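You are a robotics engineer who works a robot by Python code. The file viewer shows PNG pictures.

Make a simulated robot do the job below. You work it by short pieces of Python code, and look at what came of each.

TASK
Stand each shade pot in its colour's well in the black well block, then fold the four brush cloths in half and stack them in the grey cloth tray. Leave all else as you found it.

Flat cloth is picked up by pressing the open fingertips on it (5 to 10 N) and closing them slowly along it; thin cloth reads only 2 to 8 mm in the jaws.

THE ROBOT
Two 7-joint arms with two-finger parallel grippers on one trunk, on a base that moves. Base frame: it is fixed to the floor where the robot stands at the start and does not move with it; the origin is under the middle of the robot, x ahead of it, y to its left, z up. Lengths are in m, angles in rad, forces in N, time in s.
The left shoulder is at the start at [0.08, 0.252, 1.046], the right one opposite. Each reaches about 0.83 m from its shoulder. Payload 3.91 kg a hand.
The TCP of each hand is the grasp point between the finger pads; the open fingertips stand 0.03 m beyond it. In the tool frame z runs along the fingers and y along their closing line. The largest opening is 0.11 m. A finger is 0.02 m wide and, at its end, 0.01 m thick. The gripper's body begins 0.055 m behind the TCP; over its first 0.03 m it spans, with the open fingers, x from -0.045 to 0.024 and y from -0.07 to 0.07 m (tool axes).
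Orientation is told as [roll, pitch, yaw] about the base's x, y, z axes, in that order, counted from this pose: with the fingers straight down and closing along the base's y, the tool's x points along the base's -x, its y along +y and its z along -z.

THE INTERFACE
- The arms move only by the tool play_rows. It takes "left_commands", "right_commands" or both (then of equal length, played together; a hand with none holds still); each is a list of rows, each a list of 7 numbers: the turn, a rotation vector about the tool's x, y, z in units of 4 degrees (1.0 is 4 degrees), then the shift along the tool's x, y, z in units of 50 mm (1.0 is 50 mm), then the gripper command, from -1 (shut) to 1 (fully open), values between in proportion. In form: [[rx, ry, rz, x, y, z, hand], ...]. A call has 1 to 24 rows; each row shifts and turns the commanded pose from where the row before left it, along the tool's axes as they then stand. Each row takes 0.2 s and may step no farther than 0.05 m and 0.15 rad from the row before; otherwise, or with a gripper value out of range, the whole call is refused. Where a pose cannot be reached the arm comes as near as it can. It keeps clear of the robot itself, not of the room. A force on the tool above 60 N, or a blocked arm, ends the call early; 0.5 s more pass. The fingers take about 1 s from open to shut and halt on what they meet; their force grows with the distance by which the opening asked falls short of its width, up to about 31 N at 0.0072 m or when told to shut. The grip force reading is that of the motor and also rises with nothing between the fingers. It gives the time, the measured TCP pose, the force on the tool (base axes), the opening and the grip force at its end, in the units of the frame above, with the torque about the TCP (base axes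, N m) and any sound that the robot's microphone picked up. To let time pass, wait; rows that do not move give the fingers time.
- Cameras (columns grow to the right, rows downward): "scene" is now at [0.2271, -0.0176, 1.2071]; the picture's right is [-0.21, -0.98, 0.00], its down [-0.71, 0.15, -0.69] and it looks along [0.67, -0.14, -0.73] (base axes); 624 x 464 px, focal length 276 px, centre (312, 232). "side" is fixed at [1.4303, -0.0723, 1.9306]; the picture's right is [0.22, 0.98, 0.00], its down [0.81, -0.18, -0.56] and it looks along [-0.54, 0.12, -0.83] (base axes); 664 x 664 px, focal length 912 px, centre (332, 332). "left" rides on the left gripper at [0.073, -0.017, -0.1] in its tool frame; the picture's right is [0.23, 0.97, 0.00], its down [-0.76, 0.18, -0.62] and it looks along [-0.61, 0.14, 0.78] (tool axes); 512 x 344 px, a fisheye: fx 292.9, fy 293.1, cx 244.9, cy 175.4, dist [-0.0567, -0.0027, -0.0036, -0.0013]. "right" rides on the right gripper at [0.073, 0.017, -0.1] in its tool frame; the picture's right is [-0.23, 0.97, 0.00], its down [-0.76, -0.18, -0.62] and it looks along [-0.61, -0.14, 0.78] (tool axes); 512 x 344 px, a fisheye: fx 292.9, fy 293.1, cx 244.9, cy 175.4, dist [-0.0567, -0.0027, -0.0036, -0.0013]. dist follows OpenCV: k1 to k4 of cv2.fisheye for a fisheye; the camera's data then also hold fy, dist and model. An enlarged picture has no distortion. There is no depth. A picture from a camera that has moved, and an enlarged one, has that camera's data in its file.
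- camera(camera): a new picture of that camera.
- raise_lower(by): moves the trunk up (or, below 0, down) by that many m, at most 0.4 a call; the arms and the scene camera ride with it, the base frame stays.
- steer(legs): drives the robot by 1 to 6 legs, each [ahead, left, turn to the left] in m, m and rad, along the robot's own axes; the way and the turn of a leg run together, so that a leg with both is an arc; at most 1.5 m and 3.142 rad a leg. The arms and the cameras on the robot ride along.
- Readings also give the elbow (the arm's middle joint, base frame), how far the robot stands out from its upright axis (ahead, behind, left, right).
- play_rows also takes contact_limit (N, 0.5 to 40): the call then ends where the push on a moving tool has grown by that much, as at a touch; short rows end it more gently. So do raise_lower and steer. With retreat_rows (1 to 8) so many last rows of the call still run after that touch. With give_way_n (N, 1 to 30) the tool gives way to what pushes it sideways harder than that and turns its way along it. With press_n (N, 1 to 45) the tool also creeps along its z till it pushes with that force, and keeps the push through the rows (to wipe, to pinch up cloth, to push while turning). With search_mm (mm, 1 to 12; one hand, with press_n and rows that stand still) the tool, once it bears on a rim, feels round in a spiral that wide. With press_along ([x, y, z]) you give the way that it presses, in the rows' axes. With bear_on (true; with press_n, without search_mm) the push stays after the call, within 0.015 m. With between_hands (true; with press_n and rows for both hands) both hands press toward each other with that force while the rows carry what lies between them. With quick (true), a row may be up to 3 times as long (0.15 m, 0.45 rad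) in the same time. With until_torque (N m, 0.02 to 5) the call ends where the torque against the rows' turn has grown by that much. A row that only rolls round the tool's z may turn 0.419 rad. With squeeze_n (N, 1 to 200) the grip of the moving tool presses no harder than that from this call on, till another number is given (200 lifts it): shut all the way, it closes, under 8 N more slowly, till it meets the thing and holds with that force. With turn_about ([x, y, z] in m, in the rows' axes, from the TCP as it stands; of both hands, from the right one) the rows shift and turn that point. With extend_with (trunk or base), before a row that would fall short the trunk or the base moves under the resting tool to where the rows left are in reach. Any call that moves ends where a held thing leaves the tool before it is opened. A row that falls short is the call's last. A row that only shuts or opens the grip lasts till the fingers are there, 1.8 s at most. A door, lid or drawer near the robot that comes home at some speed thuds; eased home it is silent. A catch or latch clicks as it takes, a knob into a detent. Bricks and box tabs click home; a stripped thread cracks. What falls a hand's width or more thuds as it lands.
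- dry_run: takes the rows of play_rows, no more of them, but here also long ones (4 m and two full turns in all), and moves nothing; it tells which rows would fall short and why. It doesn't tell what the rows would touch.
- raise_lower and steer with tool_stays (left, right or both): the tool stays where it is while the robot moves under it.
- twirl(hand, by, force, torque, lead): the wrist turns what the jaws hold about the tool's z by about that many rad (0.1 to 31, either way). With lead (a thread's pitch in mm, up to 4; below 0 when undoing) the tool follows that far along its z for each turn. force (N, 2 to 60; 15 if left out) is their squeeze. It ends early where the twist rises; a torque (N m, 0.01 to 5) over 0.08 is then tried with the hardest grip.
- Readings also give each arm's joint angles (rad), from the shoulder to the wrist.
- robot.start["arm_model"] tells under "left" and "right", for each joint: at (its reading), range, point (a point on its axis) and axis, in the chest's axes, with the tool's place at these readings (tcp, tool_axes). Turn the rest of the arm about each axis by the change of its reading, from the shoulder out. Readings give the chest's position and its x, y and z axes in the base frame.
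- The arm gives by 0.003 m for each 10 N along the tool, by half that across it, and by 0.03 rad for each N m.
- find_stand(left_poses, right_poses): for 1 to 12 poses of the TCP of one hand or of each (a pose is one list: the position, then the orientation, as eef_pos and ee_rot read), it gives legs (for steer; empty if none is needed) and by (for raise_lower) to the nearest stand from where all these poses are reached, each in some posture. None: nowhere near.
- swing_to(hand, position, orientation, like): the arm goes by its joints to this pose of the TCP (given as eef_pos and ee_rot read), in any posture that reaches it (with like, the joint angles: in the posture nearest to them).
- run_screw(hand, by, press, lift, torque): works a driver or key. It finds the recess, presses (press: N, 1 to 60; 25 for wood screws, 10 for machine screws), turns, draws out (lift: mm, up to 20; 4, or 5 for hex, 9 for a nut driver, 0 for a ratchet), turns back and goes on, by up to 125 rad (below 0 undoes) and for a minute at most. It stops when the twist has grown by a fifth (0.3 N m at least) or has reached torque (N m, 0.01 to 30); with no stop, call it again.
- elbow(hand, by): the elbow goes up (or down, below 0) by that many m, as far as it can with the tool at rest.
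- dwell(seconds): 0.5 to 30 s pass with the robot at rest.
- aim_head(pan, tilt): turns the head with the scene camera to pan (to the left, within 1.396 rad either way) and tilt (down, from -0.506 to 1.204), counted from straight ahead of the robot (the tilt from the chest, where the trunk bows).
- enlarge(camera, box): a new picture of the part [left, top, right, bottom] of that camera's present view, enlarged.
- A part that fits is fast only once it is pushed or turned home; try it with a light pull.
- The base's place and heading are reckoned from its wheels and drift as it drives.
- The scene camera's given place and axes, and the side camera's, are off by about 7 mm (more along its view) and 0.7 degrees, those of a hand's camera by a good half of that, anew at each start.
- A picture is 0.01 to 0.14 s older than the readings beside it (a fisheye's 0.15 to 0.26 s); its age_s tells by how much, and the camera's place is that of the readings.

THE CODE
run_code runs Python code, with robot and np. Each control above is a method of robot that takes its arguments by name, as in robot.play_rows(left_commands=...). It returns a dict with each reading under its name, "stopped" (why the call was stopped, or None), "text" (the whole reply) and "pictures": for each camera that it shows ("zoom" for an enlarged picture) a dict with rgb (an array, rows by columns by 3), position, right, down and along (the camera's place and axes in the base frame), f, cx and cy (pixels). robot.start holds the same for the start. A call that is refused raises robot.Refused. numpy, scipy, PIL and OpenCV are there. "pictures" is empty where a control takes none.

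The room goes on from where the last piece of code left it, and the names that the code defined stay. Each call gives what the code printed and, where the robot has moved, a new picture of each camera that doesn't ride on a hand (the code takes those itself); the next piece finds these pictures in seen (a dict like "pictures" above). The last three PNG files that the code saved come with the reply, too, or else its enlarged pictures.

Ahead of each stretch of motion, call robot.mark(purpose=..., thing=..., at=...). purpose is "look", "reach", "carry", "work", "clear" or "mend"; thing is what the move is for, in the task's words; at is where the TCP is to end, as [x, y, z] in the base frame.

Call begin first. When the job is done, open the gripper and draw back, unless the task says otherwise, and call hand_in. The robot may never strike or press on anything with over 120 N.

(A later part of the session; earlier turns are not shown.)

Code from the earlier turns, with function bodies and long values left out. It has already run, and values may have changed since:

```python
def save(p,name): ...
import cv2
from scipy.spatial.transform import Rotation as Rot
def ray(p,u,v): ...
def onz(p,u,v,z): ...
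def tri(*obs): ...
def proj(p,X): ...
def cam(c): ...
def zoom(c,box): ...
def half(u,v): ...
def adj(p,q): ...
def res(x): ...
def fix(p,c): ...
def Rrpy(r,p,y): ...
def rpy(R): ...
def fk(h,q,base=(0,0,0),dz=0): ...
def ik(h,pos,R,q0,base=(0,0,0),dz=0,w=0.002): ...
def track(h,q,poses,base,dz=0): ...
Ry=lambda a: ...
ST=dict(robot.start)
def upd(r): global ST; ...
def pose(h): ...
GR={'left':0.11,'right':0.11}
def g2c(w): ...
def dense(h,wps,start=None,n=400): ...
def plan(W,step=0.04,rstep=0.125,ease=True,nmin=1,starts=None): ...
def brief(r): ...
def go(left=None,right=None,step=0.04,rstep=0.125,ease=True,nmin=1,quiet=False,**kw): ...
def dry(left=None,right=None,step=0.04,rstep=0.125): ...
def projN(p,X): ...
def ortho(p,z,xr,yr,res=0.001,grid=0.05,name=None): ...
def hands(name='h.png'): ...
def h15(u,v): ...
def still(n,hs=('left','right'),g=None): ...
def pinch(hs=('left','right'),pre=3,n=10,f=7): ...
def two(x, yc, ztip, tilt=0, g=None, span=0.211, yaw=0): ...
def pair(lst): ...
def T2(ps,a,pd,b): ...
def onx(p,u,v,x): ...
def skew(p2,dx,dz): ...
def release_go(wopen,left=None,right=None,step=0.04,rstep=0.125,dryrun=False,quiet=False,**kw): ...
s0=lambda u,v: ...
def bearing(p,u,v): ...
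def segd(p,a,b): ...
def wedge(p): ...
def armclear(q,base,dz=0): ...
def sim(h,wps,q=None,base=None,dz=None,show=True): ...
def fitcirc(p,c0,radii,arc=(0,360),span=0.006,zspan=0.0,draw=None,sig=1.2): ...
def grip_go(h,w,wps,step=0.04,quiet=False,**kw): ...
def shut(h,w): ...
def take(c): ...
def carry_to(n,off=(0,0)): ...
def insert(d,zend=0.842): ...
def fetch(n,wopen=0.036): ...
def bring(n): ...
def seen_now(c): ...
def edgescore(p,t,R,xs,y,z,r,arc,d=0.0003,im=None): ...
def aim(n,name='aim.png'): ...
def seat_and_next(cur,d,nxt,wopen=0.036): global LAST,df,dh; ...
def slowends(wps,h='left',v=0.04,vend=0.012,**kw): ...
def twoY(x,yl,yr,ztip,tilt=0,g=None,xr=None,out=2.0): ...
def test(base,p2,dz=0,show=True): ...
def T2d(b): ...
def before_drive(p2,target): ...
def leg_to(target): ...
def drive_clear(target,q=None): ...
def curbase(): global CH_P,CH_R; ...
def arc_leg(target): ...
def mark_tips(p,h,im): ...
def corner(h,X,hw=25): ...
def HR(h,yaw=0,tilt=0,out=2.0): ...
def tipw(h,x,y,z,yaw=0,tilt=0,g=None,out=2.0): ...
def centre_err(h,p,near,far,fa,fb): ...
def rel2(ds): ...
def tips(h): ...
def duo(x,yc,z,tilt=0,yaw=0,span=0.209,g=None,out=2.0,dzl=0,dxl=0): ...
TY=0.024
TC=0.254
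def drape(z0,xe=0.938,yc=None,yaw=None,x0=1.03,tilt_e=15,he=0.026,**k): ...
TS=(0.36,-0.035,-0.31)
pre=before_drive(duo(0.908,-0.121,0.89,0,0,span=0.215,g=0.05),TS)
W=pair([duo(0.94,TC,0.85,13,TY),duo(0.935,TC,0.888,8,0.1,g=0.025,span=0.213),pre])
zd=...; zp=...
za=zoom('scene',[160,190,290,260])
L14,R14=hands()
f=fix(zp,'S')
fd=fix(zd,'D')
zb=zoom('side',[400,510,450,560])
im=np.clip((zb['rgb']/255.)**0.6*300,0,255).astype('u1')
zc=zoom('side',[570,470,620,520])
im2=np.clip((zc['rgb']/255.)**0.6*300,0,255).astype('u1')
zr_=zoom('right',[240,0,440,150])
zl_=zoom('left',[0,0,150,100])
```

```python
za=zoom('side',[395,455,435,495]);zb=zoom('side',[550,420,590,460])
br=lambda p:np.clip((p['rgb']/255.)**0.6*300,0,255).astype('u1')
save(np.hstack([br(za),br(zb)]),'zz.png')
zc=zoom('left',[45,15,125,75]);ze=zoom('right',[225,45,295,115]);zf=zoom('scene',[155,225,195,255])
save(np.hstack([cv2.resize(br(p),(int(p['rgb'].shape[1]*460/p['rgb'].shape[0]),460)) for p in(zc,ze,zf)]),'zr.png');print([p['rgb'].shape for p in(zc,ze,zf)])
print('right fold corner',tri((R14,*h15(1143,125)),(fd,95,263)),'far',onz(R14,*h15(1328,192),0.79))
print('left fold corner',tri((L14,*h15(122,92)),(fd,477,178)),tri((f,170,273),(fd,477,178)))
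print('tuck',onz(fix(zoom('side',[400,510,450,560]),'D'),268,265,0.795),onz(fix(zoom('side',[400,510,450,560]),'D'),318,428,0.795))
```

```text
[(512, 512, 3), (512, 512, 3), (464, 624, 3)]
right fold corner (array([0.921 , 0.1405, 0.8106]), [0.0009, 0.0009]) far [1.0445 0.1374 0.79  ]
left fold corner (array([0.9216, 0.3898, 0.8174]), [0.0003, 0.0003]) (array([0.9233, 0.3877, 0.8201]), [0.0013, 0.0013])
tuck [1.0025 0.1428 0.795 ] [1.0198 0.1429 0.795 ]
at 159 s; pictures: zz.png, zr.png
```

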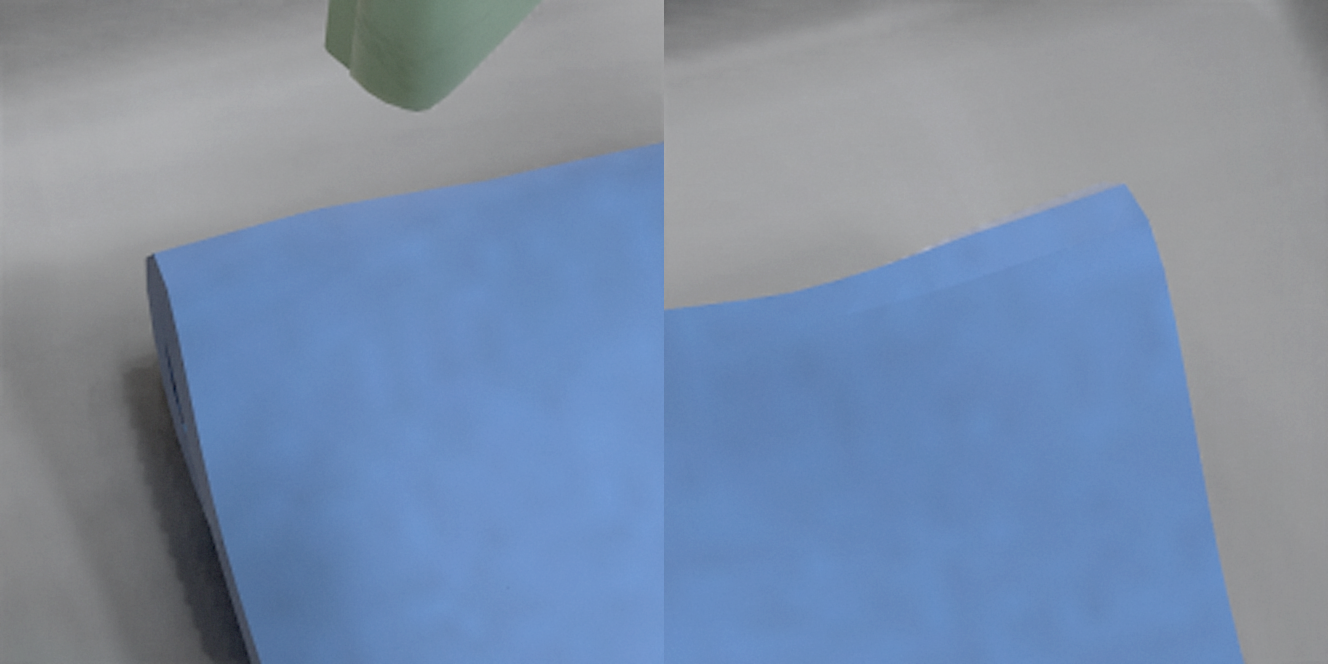

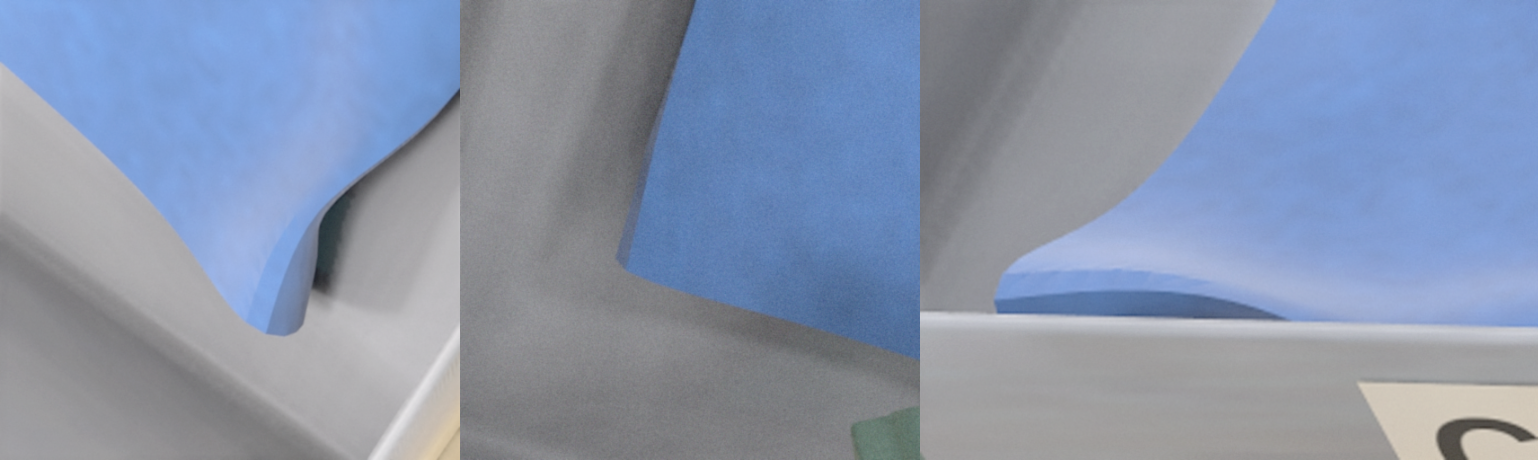

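```python
Wl=[tipw('left',0.90,0.365,0.885,0.15),tipw('left',0.935,0.377,0.862,TY,g=0.04)]
Wr=[tipw('right',0.93,0.147,0.882,0.15),tipw('right',0.933,0.150,0.862,TY,g=0.04)]
dry(left=Wl,right=Wr,step=0.03)
robot.mark(purpose='mend',thing='blue brush cloth',at=[0.935,0.377,0.83])
r=go(left=Wl,right=Wr,step=0.03)
L15,R15=hands()
za=zoom('left',[170,50,350,200]);zb=zoom('right',[140,50,320,200]);save(np.hstack([br(za),br(zb)]),'zz.png')
```

```text
7 rows: every row is in reach
t=160.4 stop=None base=[0.3544, 0.0019, 0.264]
 l [0.9352, 0.3778, 0.8982] [0.007, 0.039, 1.593] F[-0.4, 0.2, 0.2] w=0.0398 g=0.1
 r [0.9326, 0.1493, 0.892] [0.002, 0.032, -1.545] F[0.3, -0.2, 0.0] w=0.0403 g=0.0
 | left joints allow a turn about the tool's z of: [1.745, -4.189] | right joints allow a turn about the tool's z of: [3.316, -2.618] | stops so far: 1
at 160 s; pictures: scene, side, h.png, zz.png
```

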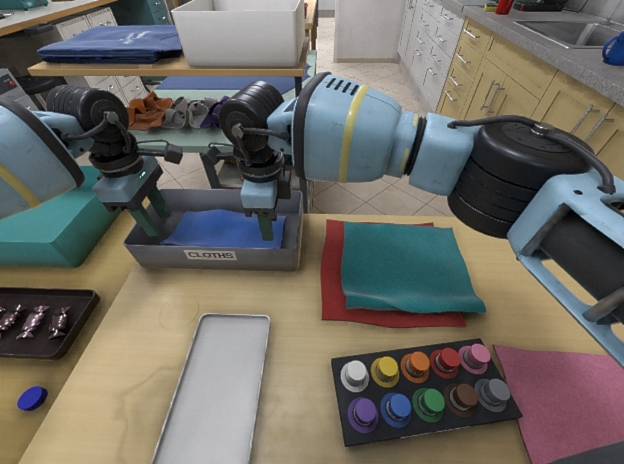

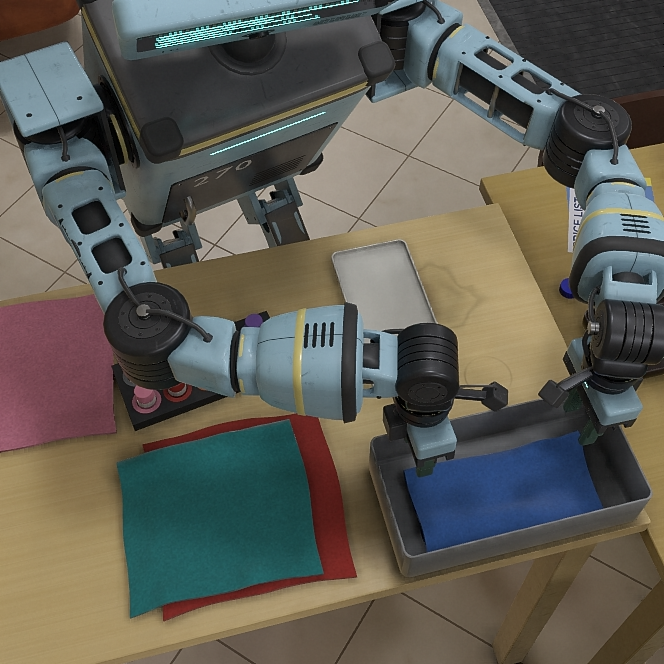

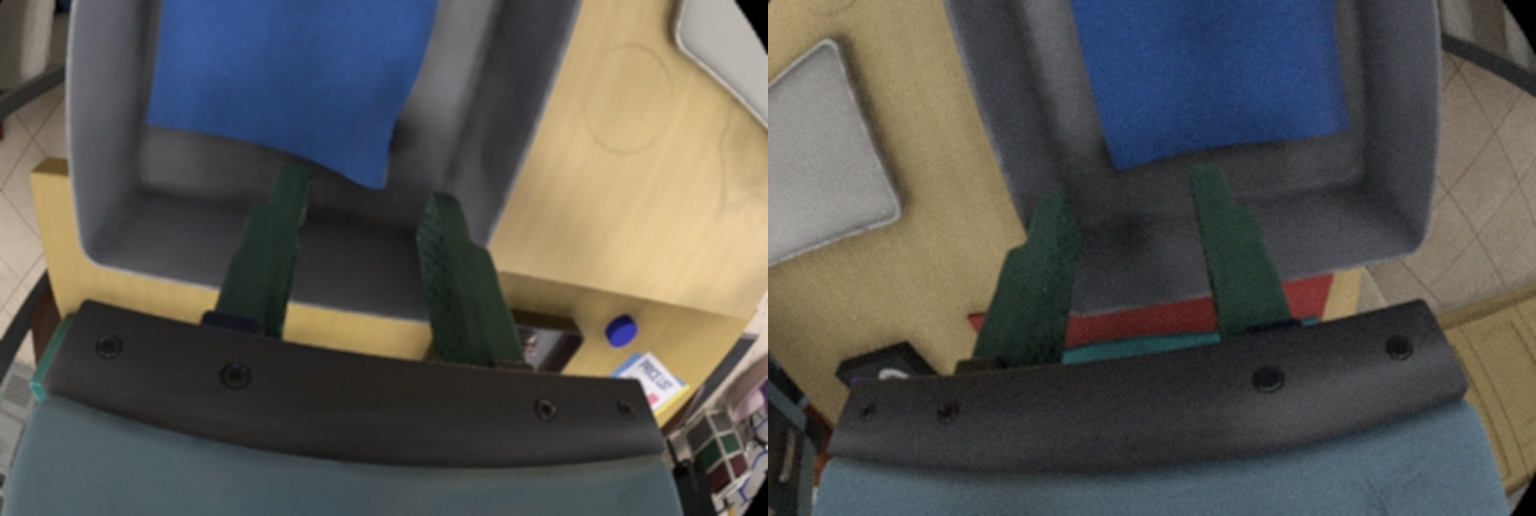

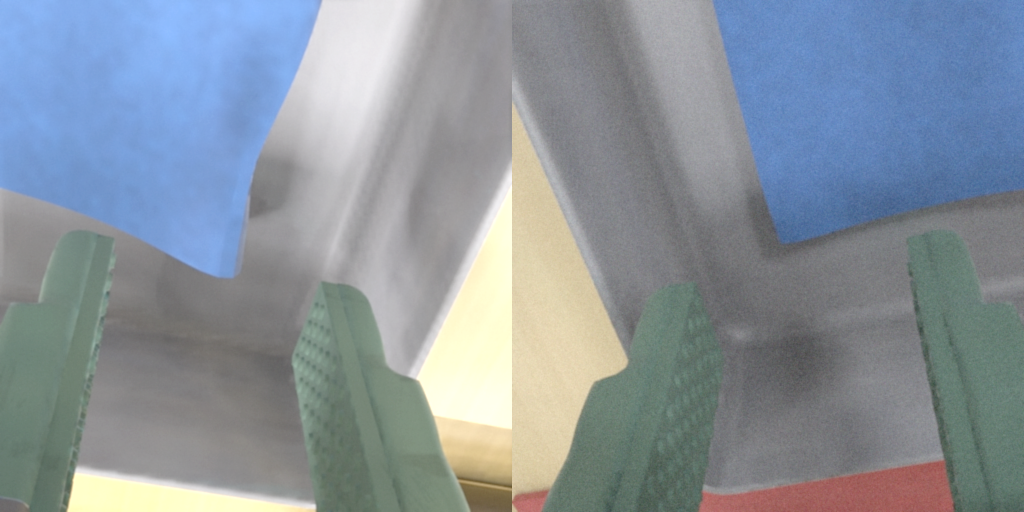

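```python
print('L fold',tri((za,233,277),(L14,*h15(122,92))),tri((za,233,277),(fd,477,178)),onz(za,250,185,0.815))
print('R fold',tri((zb,782-512,244),(R14,*h15(1143,125))),tri((zb,782-512,244),(fd,95,263)),tri((zb,782-512,244),(fix(zp,'S'),510,283)))
print('L rim',[onz(za,*a,0.862) for a in[(415,372),(470,258)]],'pads',onz(za,323,282,tips('left')[2]),onz(za,113,238,tips('left')[2]),tips('left'))
print('R rim',[onz(zb,a-512,b,0.855) for a,b in[(625,350),(570,228)]],'pads',onz(zb,694-512,283,tips('right')[2]),onz(zb,907-512,239,tips('right')[2]),tips('right'))
print('R side edge',[onz(zb,a-512,b,0.80) for a,b in[(850,228),(930,205)]])
```

```text
L fold (array([0.9242, 0.3965, 0.8084]), [0.0015, 0.0015]) (array([0.9287, 0.3845, 0.8343]), [0.0012, 0.0012]) [0.9277 0.3689 0.815 ]
R fold (array([0.921 , 0.1384, 0.8061]), [0.0, 0.0]) (array([0.922 , 0.1409, 0.8116]), [0.0002, 0.0002]) (array([0.9249, 0.1407, 0.8196]), [0.004, 0.004])
L rim [array([0.8869, 0.3856, 0.862 ]), array([0.8874, 0.3569, 0.862 ])] pads [0.9167 0.3665 0.8682] [0.9586 0.3674 0.8682] [0.935  0.3766 0.8682]
R rim [array([0.8872, 0.1418, 0.855 ]), array([0.8866, 0.1718, 0.855 ])] pads [0.9096 0.1582 0.862 ] [0.953 0.159 0.862] [0.9326 0.1503 0.862 ]
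R side edge [array([0.94  , 0.1366, 0.8   ]), array([0.9628, 0.1389, 0.8   ])]
at 160 s; pictures: none, as the robot has not moved
```

```python
tl,Rl=pose('left');tr,Rr=pose('right')
r=go(left=[(np.r_[tl[0]-0.002,tl[1],0.85],Rl),(np.r_[tl[0]-0.002,tl[1],0.832],Rl)],right=[(np.r_[tr[0]+0.003,tr[1],0.843],Rr),(np.r_[tr[0]+0.003,tr[1],0.825],Rr)],step=0.015,contact_limit=3)
za=zoom('left',[170,50,350,200]);zb=zoom('right',[140,50,320,200]);save(np.hstack([br(za),br(zb)]),'zz.png')
zc=zoom('side',[385,440,455,510]);save(br(zc),'zc.png')
```

```text
t=163.4 stop=None base=[0.3544, 0.0019, 0.264]
 l [0.934, 0.3774, 0.8324] [0.007, 0.038, 1.595] F[-0.6, 0.3, 2.5] w=0.0398 g=0.0
 r [0.9355, 0.1484, 0.8252] [0.002, 0.032, -1.543] F[0.1, -0.3, 0.0] w=0.0403 g=0.1
 | left joints allow a turn about the tool's z of: [1.745, -4.189] | right joints allow a turn about the tool's z of: [3.316, -2.618] | stops so far: 1
at 163 s; pictures: scene, side, zz.png, zc.png
```

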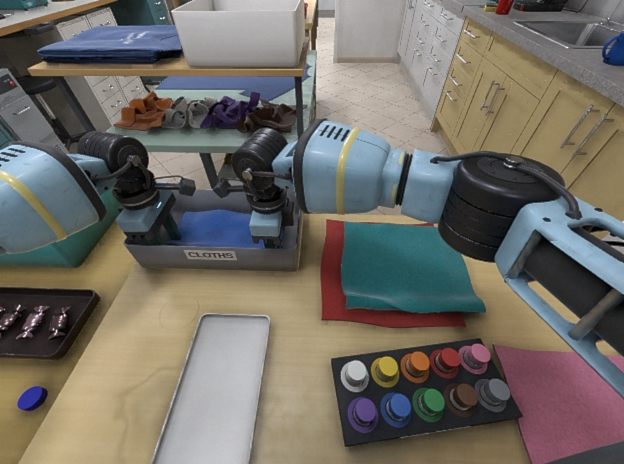

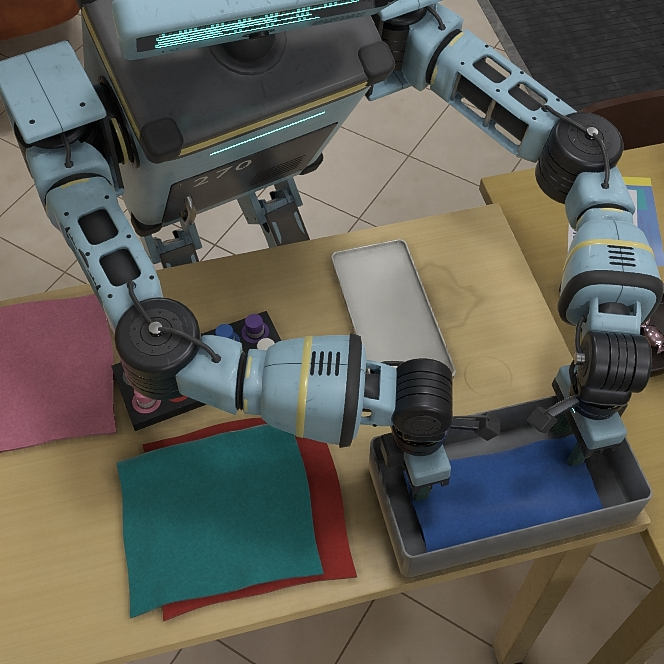

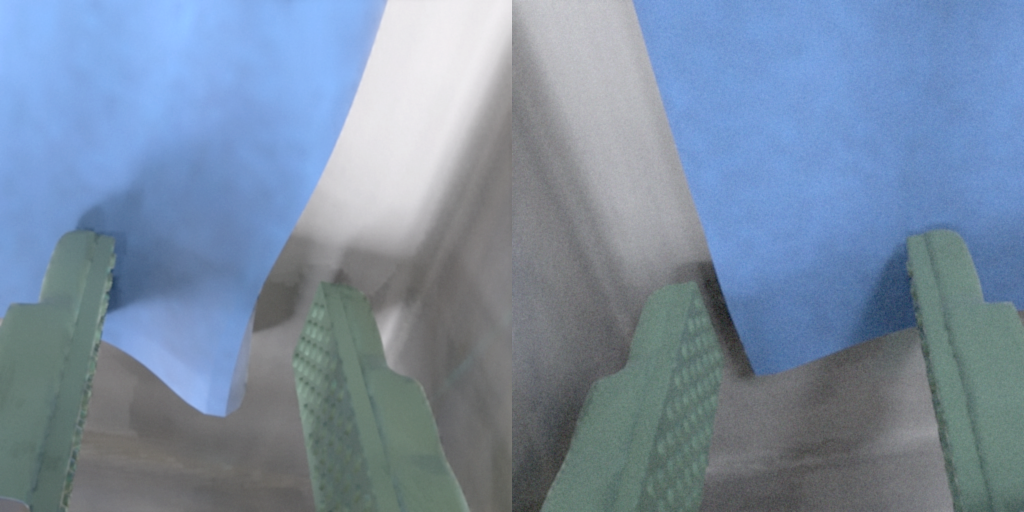

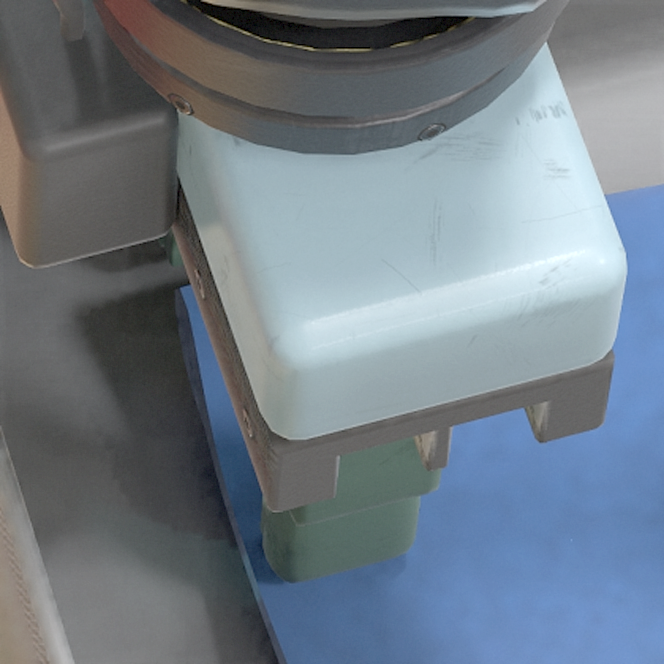

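```python
print(tri((zb,755-512,375),(fix(zc,'D'),178,290)),tips('right'))
print('far fingertip by side',onz(fix(zc,'D'),350,572,0.802),'tri',tri((zb,935-512,231),(fix(zc,'D'),413,550)))
print(onz(zb,755-512,375,0.806),onz(zb,755-512,375,0.80),onz(zb,694-512,283,tips('right')[2]))
```

```text
(array([0.9218, 0.1419, 0.809 ]), [0.0004, 0.0004]) [0.9355 0.1494 0.7952]
far fingertip by side [0.9655 0.1551 0.802 ] tri (array([0.9624, 0.1635, 0.8022]), [0.0022, 0.0022])
[0.9215 0.1401 0.806 ] [0.9201 0.1362 0.8   ] [0.9124 0.1574 0.7952]
at 163 s; pictures: none, as the robot has not moved
```

```python
tr,Rr=pose('right');tl,Rl=pose('left')
far=tr+Rr@[0,0.02,0.03];print(far)
def pinned(w,tilt,dz):
    R=HR('right',TY,tilt);return (far+[0,0,dz]-R@[0,w/2,0.03],R,w)
r=go(left=[(tl+[0,0,0.001],Rl,0.034)],right=[pinned(0.034,6,-0.0025)],nmin=3,contact_limit=5)
if r['stopped'] is None or True:
    tr2,Rr2=pose('right');dz=(tr2+Rr2@[0,ST['right_gripper_width']/2,0.03]-far)[2];print('dz',dz)
    tl,Rl=pose('left');rowsR=[];rowsL=[];p,R=tr2,Rr2
    for w in list(np.linspace(0.034,0.007,10)[1:])+[0,0]:
        p2,R2,_=pinned(max(w,0.007),6,dz)
        rowsR.append([float(x) for x in np.r_[Rot.from_matrix(R.T@R2).as_rotvec()/np.radians(4),R.T@(p2-p)/0.05,g2c(w)]]);p,R=p2,R2
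        rowsL.append([0,0,0,0,0,0,g2c(w)])
    r=upd(robot.play_rows(left_commands=rowsL,right_commands=rowsR));GR['left']=GR['right']=0;brief(r)
za=zoom('left',[170,50,350,200]);zb=zoom('right',[140,50,320,200]);save(np.hstack([br(za),br(zb)]),'zz.png')
zc=zoom('side',[385,450,485,560]);save(br(zc),'zc.png')
```

```text
[0.9555 0.1499 0.7953]
t=164.7 stop=None base=[0.3544, 0.0019, 0.264]
 l [0.9329, 0.3774, 0.8329] [0.005, 0.038, 1.595] F[0.1, -0.1, 1.7] w=0.0347 g=0.1
 r [0.9355, 0.1486, 0.8205] [0.105, 0.033, -1.545] F[-0.3, 0.2, 0.6] w=0.0345 g=0.1
 | left joints allow a turn about the tool's z of: [1.745, -4.189] | right joints allow a turn about the tool's z of: [3.316, -2.618] | stops so far: 1
dz -0.0027669921371114015
t=167.3 stop=stopped in row 9 (left hand): the held thing left the tool; the commanded pose is now the measured one base=[0.3544, 0.0019, 0.264]
 l [0.9338, 0.3775, 0.834] [0.003, 0.037, 1.595] F[0.2, -0.1, 0.7] w=0.0074 g=1.6
 r [0.9482, 0.1489, 0.8221] [0.104, 0.035, -1.543] F[-0.4, -0.2, 0.9] w=0.0115 g=20.0
 | left joints allow a turn about the tool's z of: [1.745, -4.189] | right joints allow a turn about the tool's z of: [3.316, -2.618] | stops so far: 1 | stopped in row 9 (left hand): the held thing left the tool; the commanded pose is now the measured one
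at 168 s; pictures: scene, side, zz.png, zc.png
```

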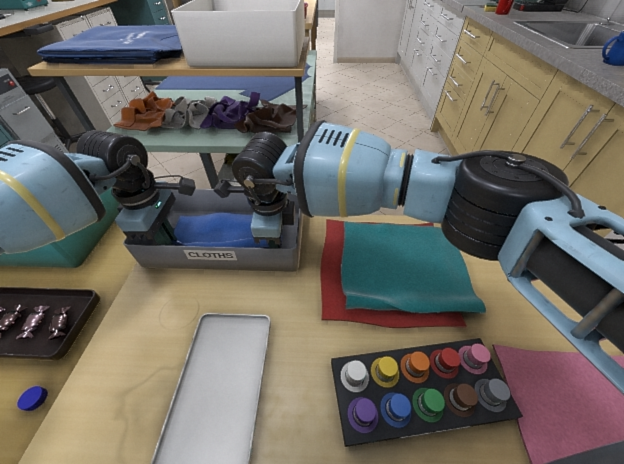

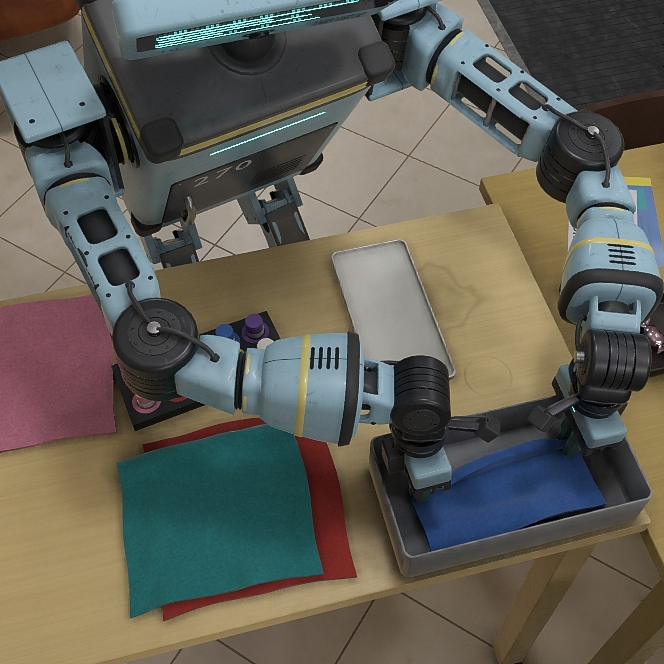

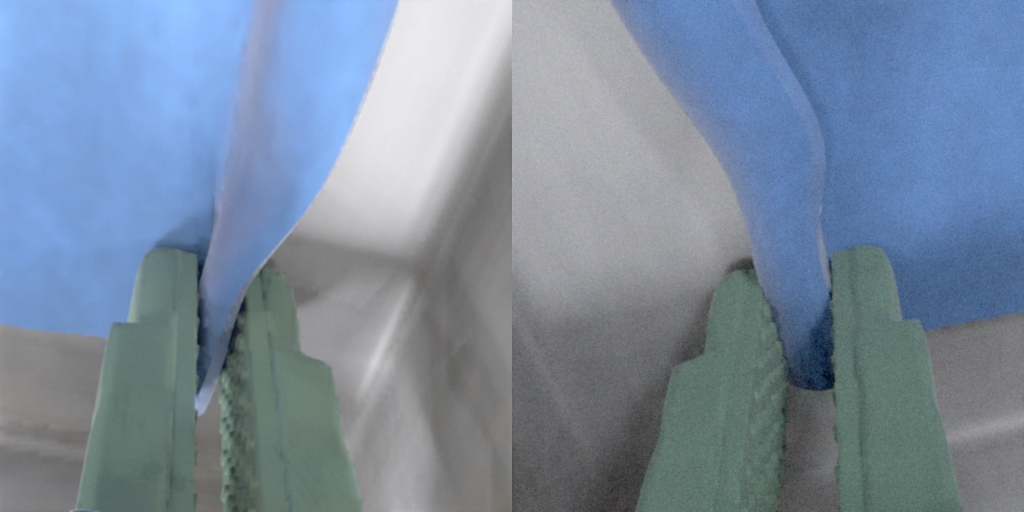

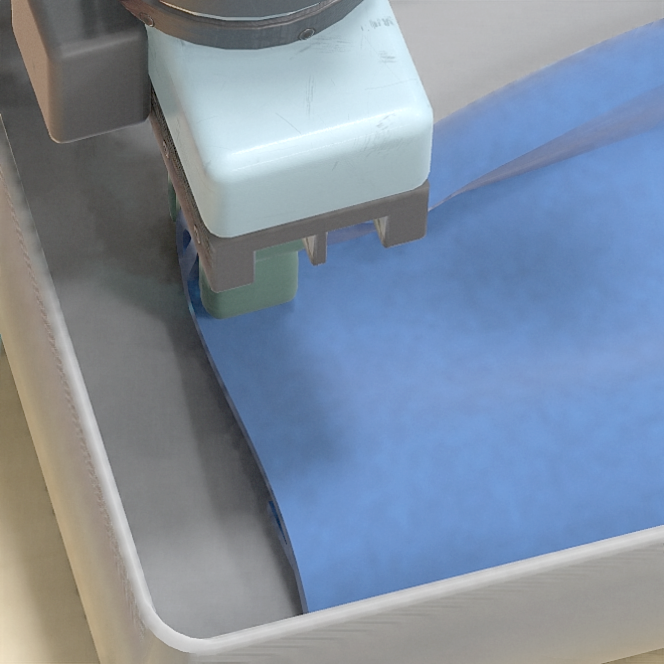

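```python
r=upd(robot.play_rows(left_commands=[[0,0,0,0,0,0,-1]],right_commands=[[0,0,0,0,0,0,-1]]));brief(r)
print(tips('left'),tips('right'))
SP=0.227;yc=0.2635
W=pair([duo(0.948,yc,0.835,5,TY,span=SP,dxl=-0.008),duo(0.975,yc,0.91,16,TY,span=SP),duo(1.01,yc,0.988,28,TY,span=SP,dzl=0.008)])
if r['left_gripper_force']>3 and r['right_gripper_force']>3:
    dry(**W,step=0.025)
    r=go(**W,step=0.025)
    zp=zoom('scene',[130,110,310,245]);save(br(zp),'zp.png')
    zd=zoom('side',[410,390,664,644]);save(br(zd),'zd.png')
    L16,R16=hands()
```

```text
t=168.1 stop=None base=[0.3544, 0.0019, 0.264]
 l [0.9333, 0.3774, 0.8344] [0.003, 0.037, 1.595] F[-0.3, 0.0, 0.6] w=0.0048 g=30.1
 r [0.9484, 0.1489, 0.8221] [0.104, 0.035, -1.543] F[-0.4, -0.2, 0.7] w=0.0115 g=19.8
 | left joints allow a turn about the tool's z of: [1.745, -4.189] | right joints allow a turn about the tool's z of: [3.316, -2.618] | stops so far: 1
[0.9332 0.3763 0.8044] [0.9515 0.15   0.7923]
10 rows: every row is in reach
t=170.5 stop=None base=[0.3544, 0.0019, 0.264]
 l [0.9965, 0.3776, 1.019] [-0.49, 0.031, 1.574] F[-0.9, -0.2, 0.0] w=0.0046 g=29.7
 r [0.9972, 0.149, 1.0036] [0.49, 0.032, -1.527] F[-0.1, 0.5, -0.4] w=0.0048 g=31.0
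 | left joints allow a turn about the tool's z of: [1.745, -4.189] | right joints allow a turn about the tool's z of: [3.665, -2.793] | stops so far: 1
at 172 s; pictures: scene, side, zp.png, zd.png, h.png
```

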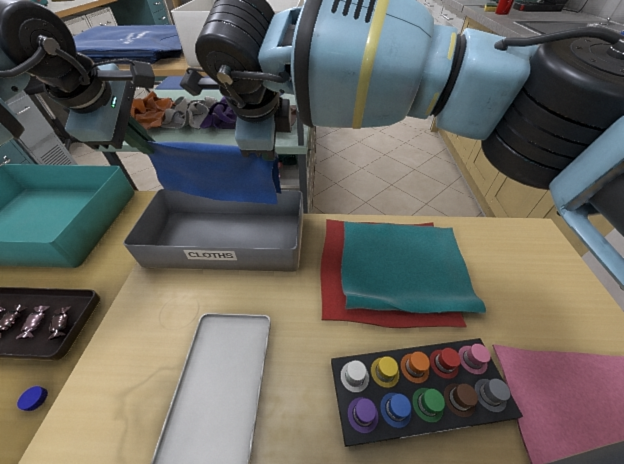

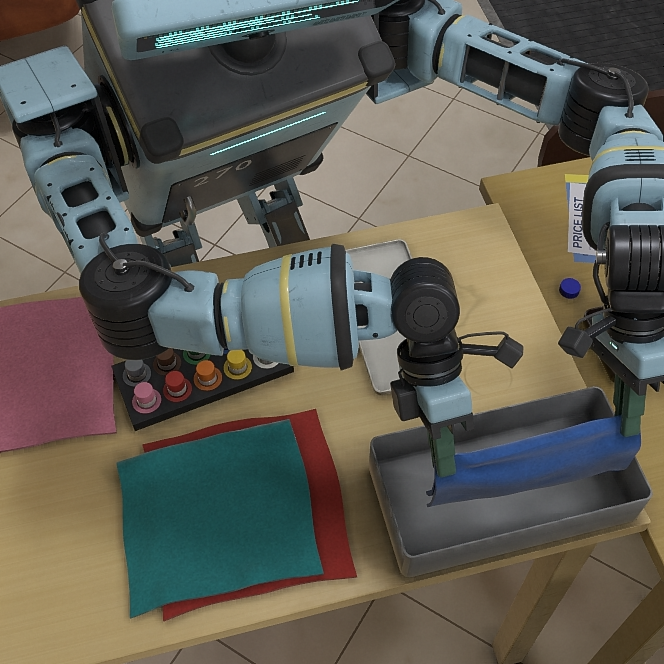

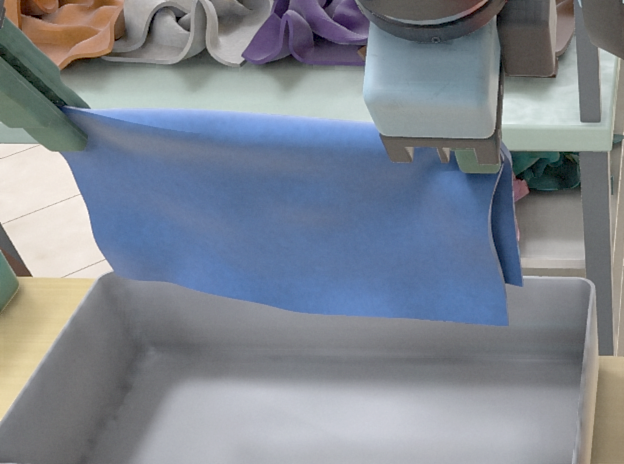

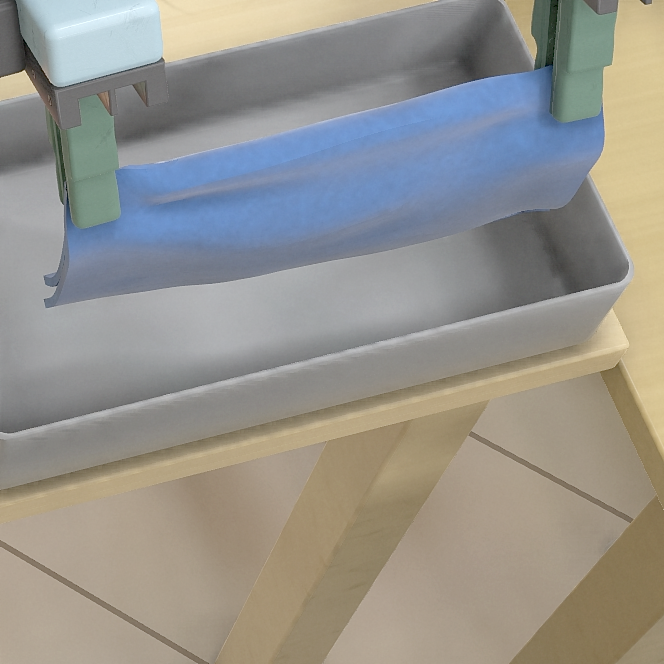

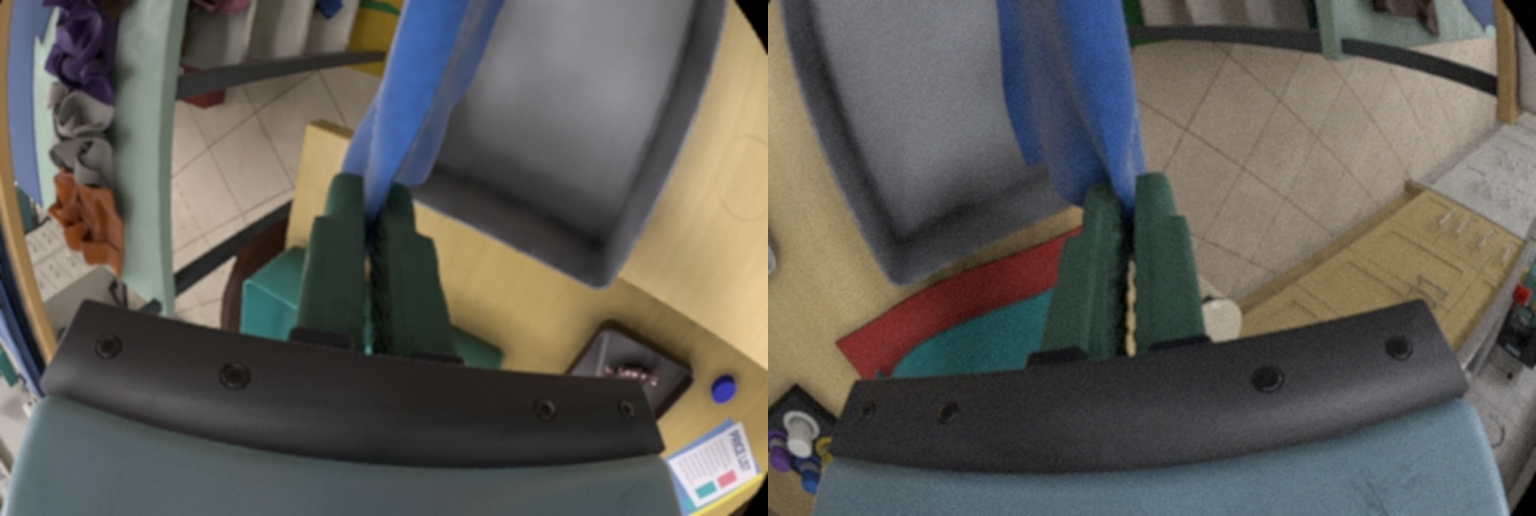

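```python
za=zoom('scene',[245,135,305,215]);zb=zoom('side',[415,455,465,515]);zc=zoom('scene',[135,135,205,205])
save(np.hstack([br(za),cv2.resize(br(zb),(464,464)),br(zc)]),'zz.png');print(za['rgb'].shape,zb['rgb'].shape)
f=fix(zp,'S');fd=fix(zd,'D')
print('near',tri((f,508,325),(fd,44,277)),'far',tri((f,522,286),(fd,46,302)),tips('right'),tips('left'))
print('near w/ right cam',tri((f,508,325),(R16,*h15(1027,165))))
print([onx(f,*a,1.005) for a in[(115,272),(170,282),(290,311),(400,318)]])
ze=zoom('left',[220,40,340,160]);zf=zoom('right',[140,40,260,160]);save(np.hstack([br(ze),br(zf)]),'zr.png')
```

```text
(464, 624, 3) (664, 664, 3)
near (array([0.9929, 0.1471, 0.8791]), [0.0001, 0.0001]) far (array([1.0115, 0.1407, 0.894 ]), [0.0008, 0.0008]) [1.0113 0.1505 0.9771] [1.0106 0.3768 0.9925]
near w/ right cam (array([0.9931, 0.1456, 0.8801]), [0.0015, 0.0015])
[array([1.005 , 0.3834, 0.8991]), array([1.005 , 0.3521, 0.8929]), array([1.005 , 0.284 , 0.8732]), array([1.005 , 0.2162, 0.8708])]
at 173 s; pictures: zz.png, zr.png
```

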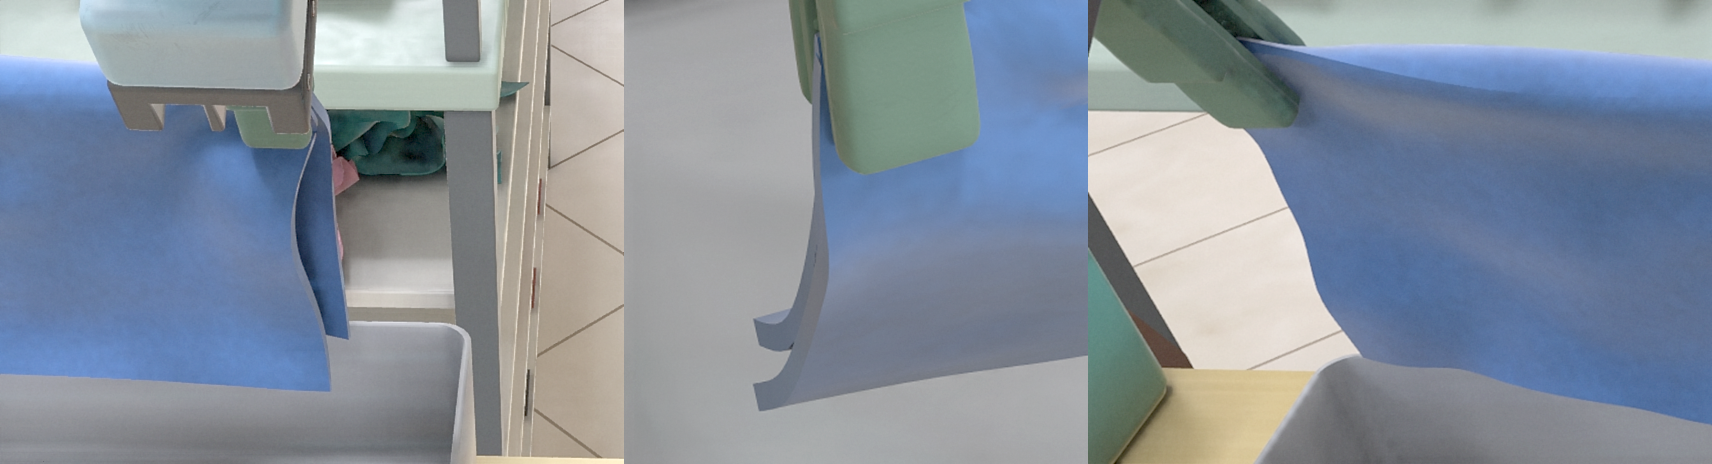

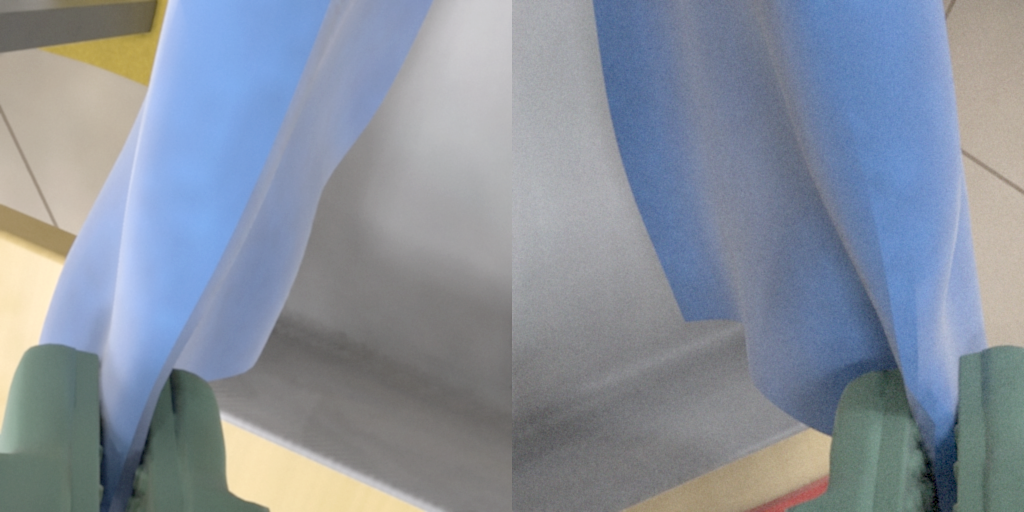

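```python
k=dict(span=SP)
W=pair([duo(1.06,yc,0.992,37,TY,dzl=0.004,**k),duo(1.09,yc,0.965,40,TY,**k),duo(1.082,yc,0.925,39,TY,**k),duo(1.05,yc,0.898,37,TY,**k),duo(1.012,yc,0.872,35,TY,**k)])
sim('left',W['left']);sim('right',W['right'])
tx=robot.dry_run(**plan(W,0.018,0.08))['text'];print(tx)
if 'every row' in tx:
    robot.mark(purpose='mend',thing='blue brush cloth',at=list(duo(0.95,yc,0.83,35,TY,**k)[0][0]))
    r=go(**W,step=0.018,rstep=0.08)
    zp=zoom('scene',[130,130,330,280]);save(br(zp),'zp.png')
    zd=zoom('side',[380,380,664,664]);save(br(zd),'zd.png')
    L16,R16=hands()
```

```text
left [1.042 0.378 1.019] err 0.0000 [ 2.16  0.44 -1.38  1.05 -1.84  1.16 -1.19] elbow [0.634 0.456 1.11 ] 
left [1.071 0.378 0.989] err 0.0000 [ 2.1   0.37 -1.39  0.92 -1.87  1.04 -1.24] elbow [0.648 0.436 1.094] 
left [1.063 0.378 0.949] err 0.0000 [ 2.05  0.4  -1.41  0.98 -1.9   1.   -1.2 ] elbow [0.642 0.444 1.075] 
left [1.032 0.378 0.923] err 0.0000 [ 2.01  0.5  -1.44  1.16 -1.93  1.02 -1.1 ] elbow [0.623 0.471 1.063] 
left [0.995 0.378 0.898] err 0.0000 [ 1.97  0.6  -1.46  1.35 -1.97  1.03 -1.  ] elbow [0.599 0.496 1.053] 
right [1.043 0.149 1.007] err 0.0000 [ 2.26  0.12 -1.61  1.15 -2.03  1.4  -0.27] elbow [ 0.816 -0.148  1.139] clear min 0.348 end 0.348
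right [1.071 0.149 0.981] err 0.0000 [ 2.21  0.1  -1.64  1.06 -2.1   1.3  -0.29] elbow [ 0.816 -0.139  1.123] clear min 0.348 end 0.348
right [1.064 0.149 0.941] err 0.0000 [ 2.16  0.11 -1.67  1.1  -2.13  1.27 -0.24] elbow [ 0.819 -0.142  1.104] clear min 0.348 end 0.348
right [1.033 0.149 0.915] err 0.0000 [ 2.13  0.14 -1.69  1.22 -2.14  1.31 -0.14] elbow [ 0.821 -0.152  1.094] clear min 0.348 end 0.348
right [0.996 0.149 0.89 ] err 0.0000 [ 2.1   0.16 -1.7   1.36 -2.16  1.35 -0.04] elbow [ 0.823 -0.16   1.084] clear min 0.348 end 0.348
every row is in reach
t=175.9 stop=None base=[0.3544, 0.0019, 0.264]
 l [0.9945, 0.3775, 0.897] [-0.614, 0.028, 1.579] F[-0.4, -0.3, 0.1] w=0.0046 g=30.4
 r [0.9951, 0.1489, 0.8897] [0.606, 0.026, -1.532] F[0.2, 0.5, -0.2] w=0.0048 g=31.0
 | left joints allow a turn about the tool's z of: [2.094, -4.538] | right joints allow a turn about the tool's z of: [3.491, -3.142] | stops so far: 1
at 177 s; pictures: scene, side, zp.png, zd.png, h.png
```

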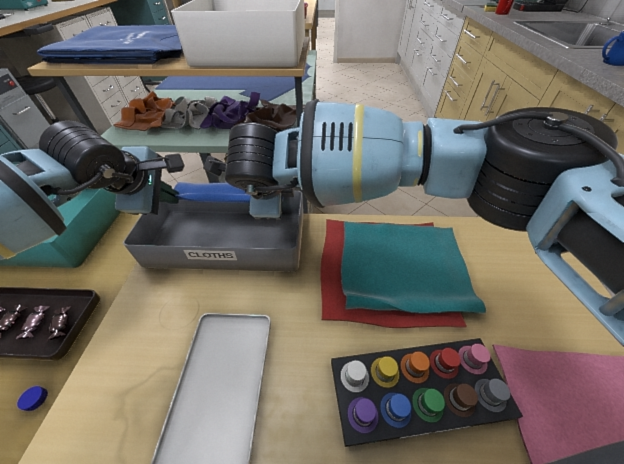

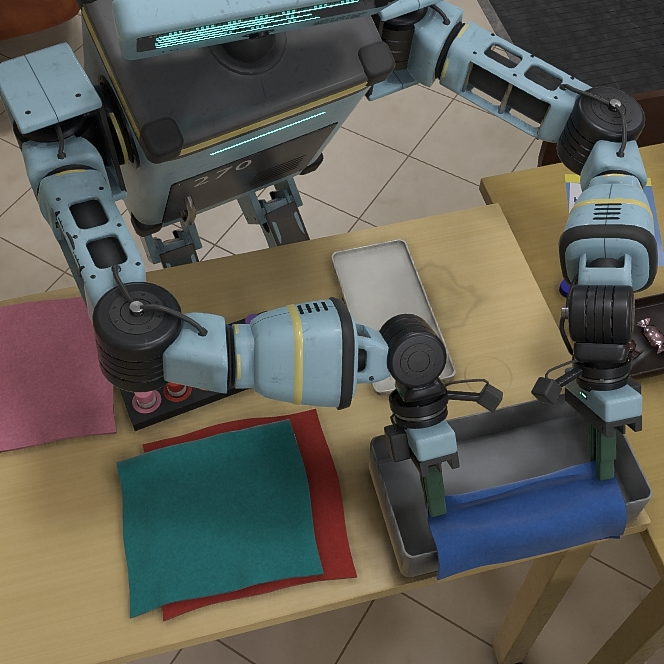

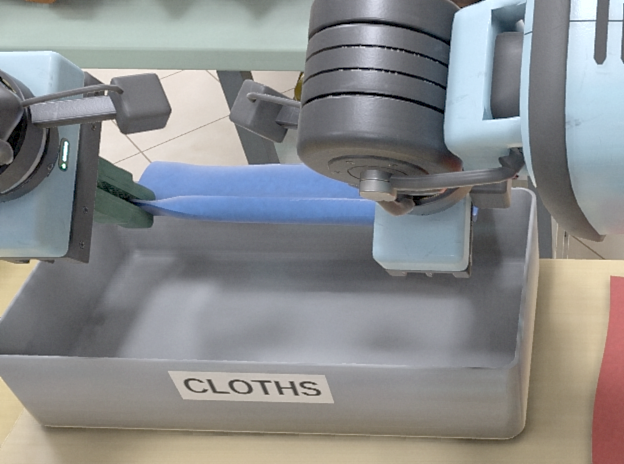

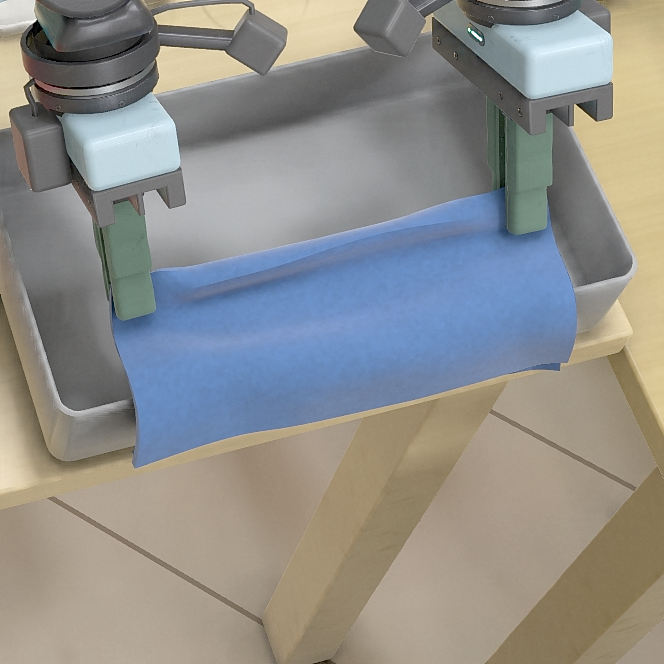

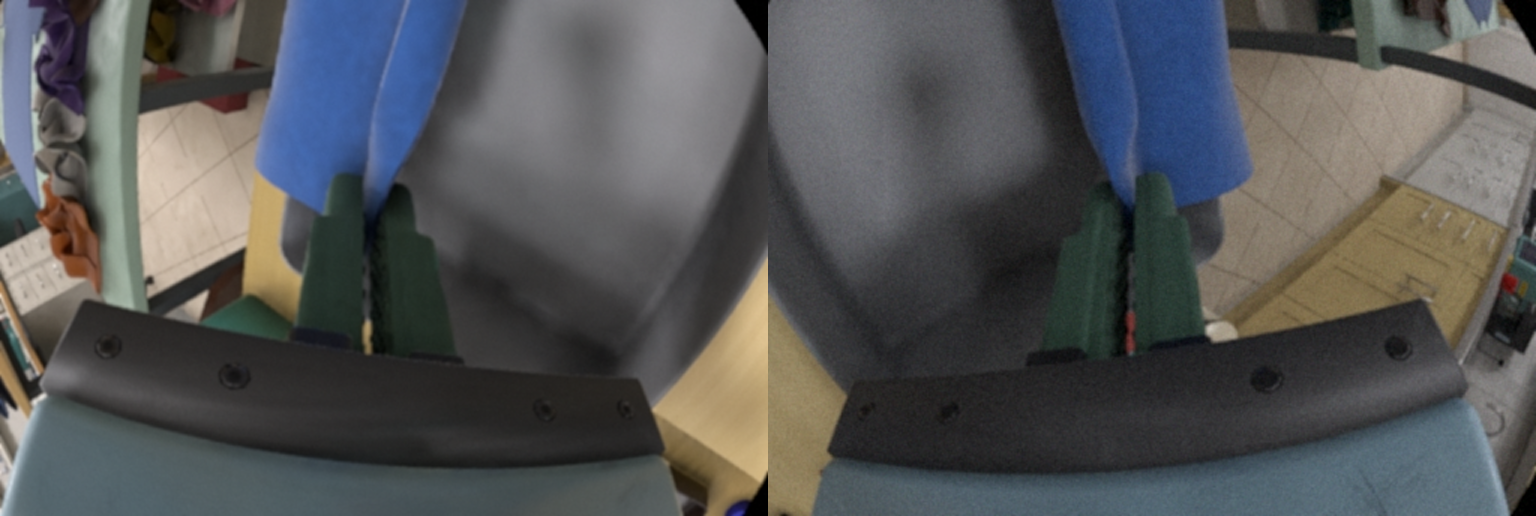

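```python
W=pair([duo(0.982,yc,0.848,35,TY,**k),duo(0.962,yc,0.834,34,TY,**k),duo(0.948,yc,0.829,33,TY,**k)])
r=go(**W,step=0.012)
def traypics():
    global zp,zd,L16,R16
    zp=zoom('scene',[130,160,320,290]);save(br(zp),'zp.png')
    zd=zoom('side',[380,380,664,620]);save(br(zd),'zd.png')
    L16,R16=hands()
traypics()
```

```text
t=178.5 stop=None base=[0.3544, 0.0019, 0.264]
 l [0.9319, 0.3773, 0.8558] [-0.576, 0.031, 1.574] F[-0.8, -0.2, -0.1] w=0.0046 g=30.2
 r [0.9328, 0.1485, 0.847] [0.58, 0.028, -1.526] F[0.0, 0.5, -0.4] w=0.0048 g=30.9
 | left joints allow a turn about the tool's z of: [2.269, -4.538] | right joints allow a turn about the tool's z of: [3.316, -3.316] | stops so far: 1
at 179 s; pictures: scene, side, zp.png, zd.png, h.png
```

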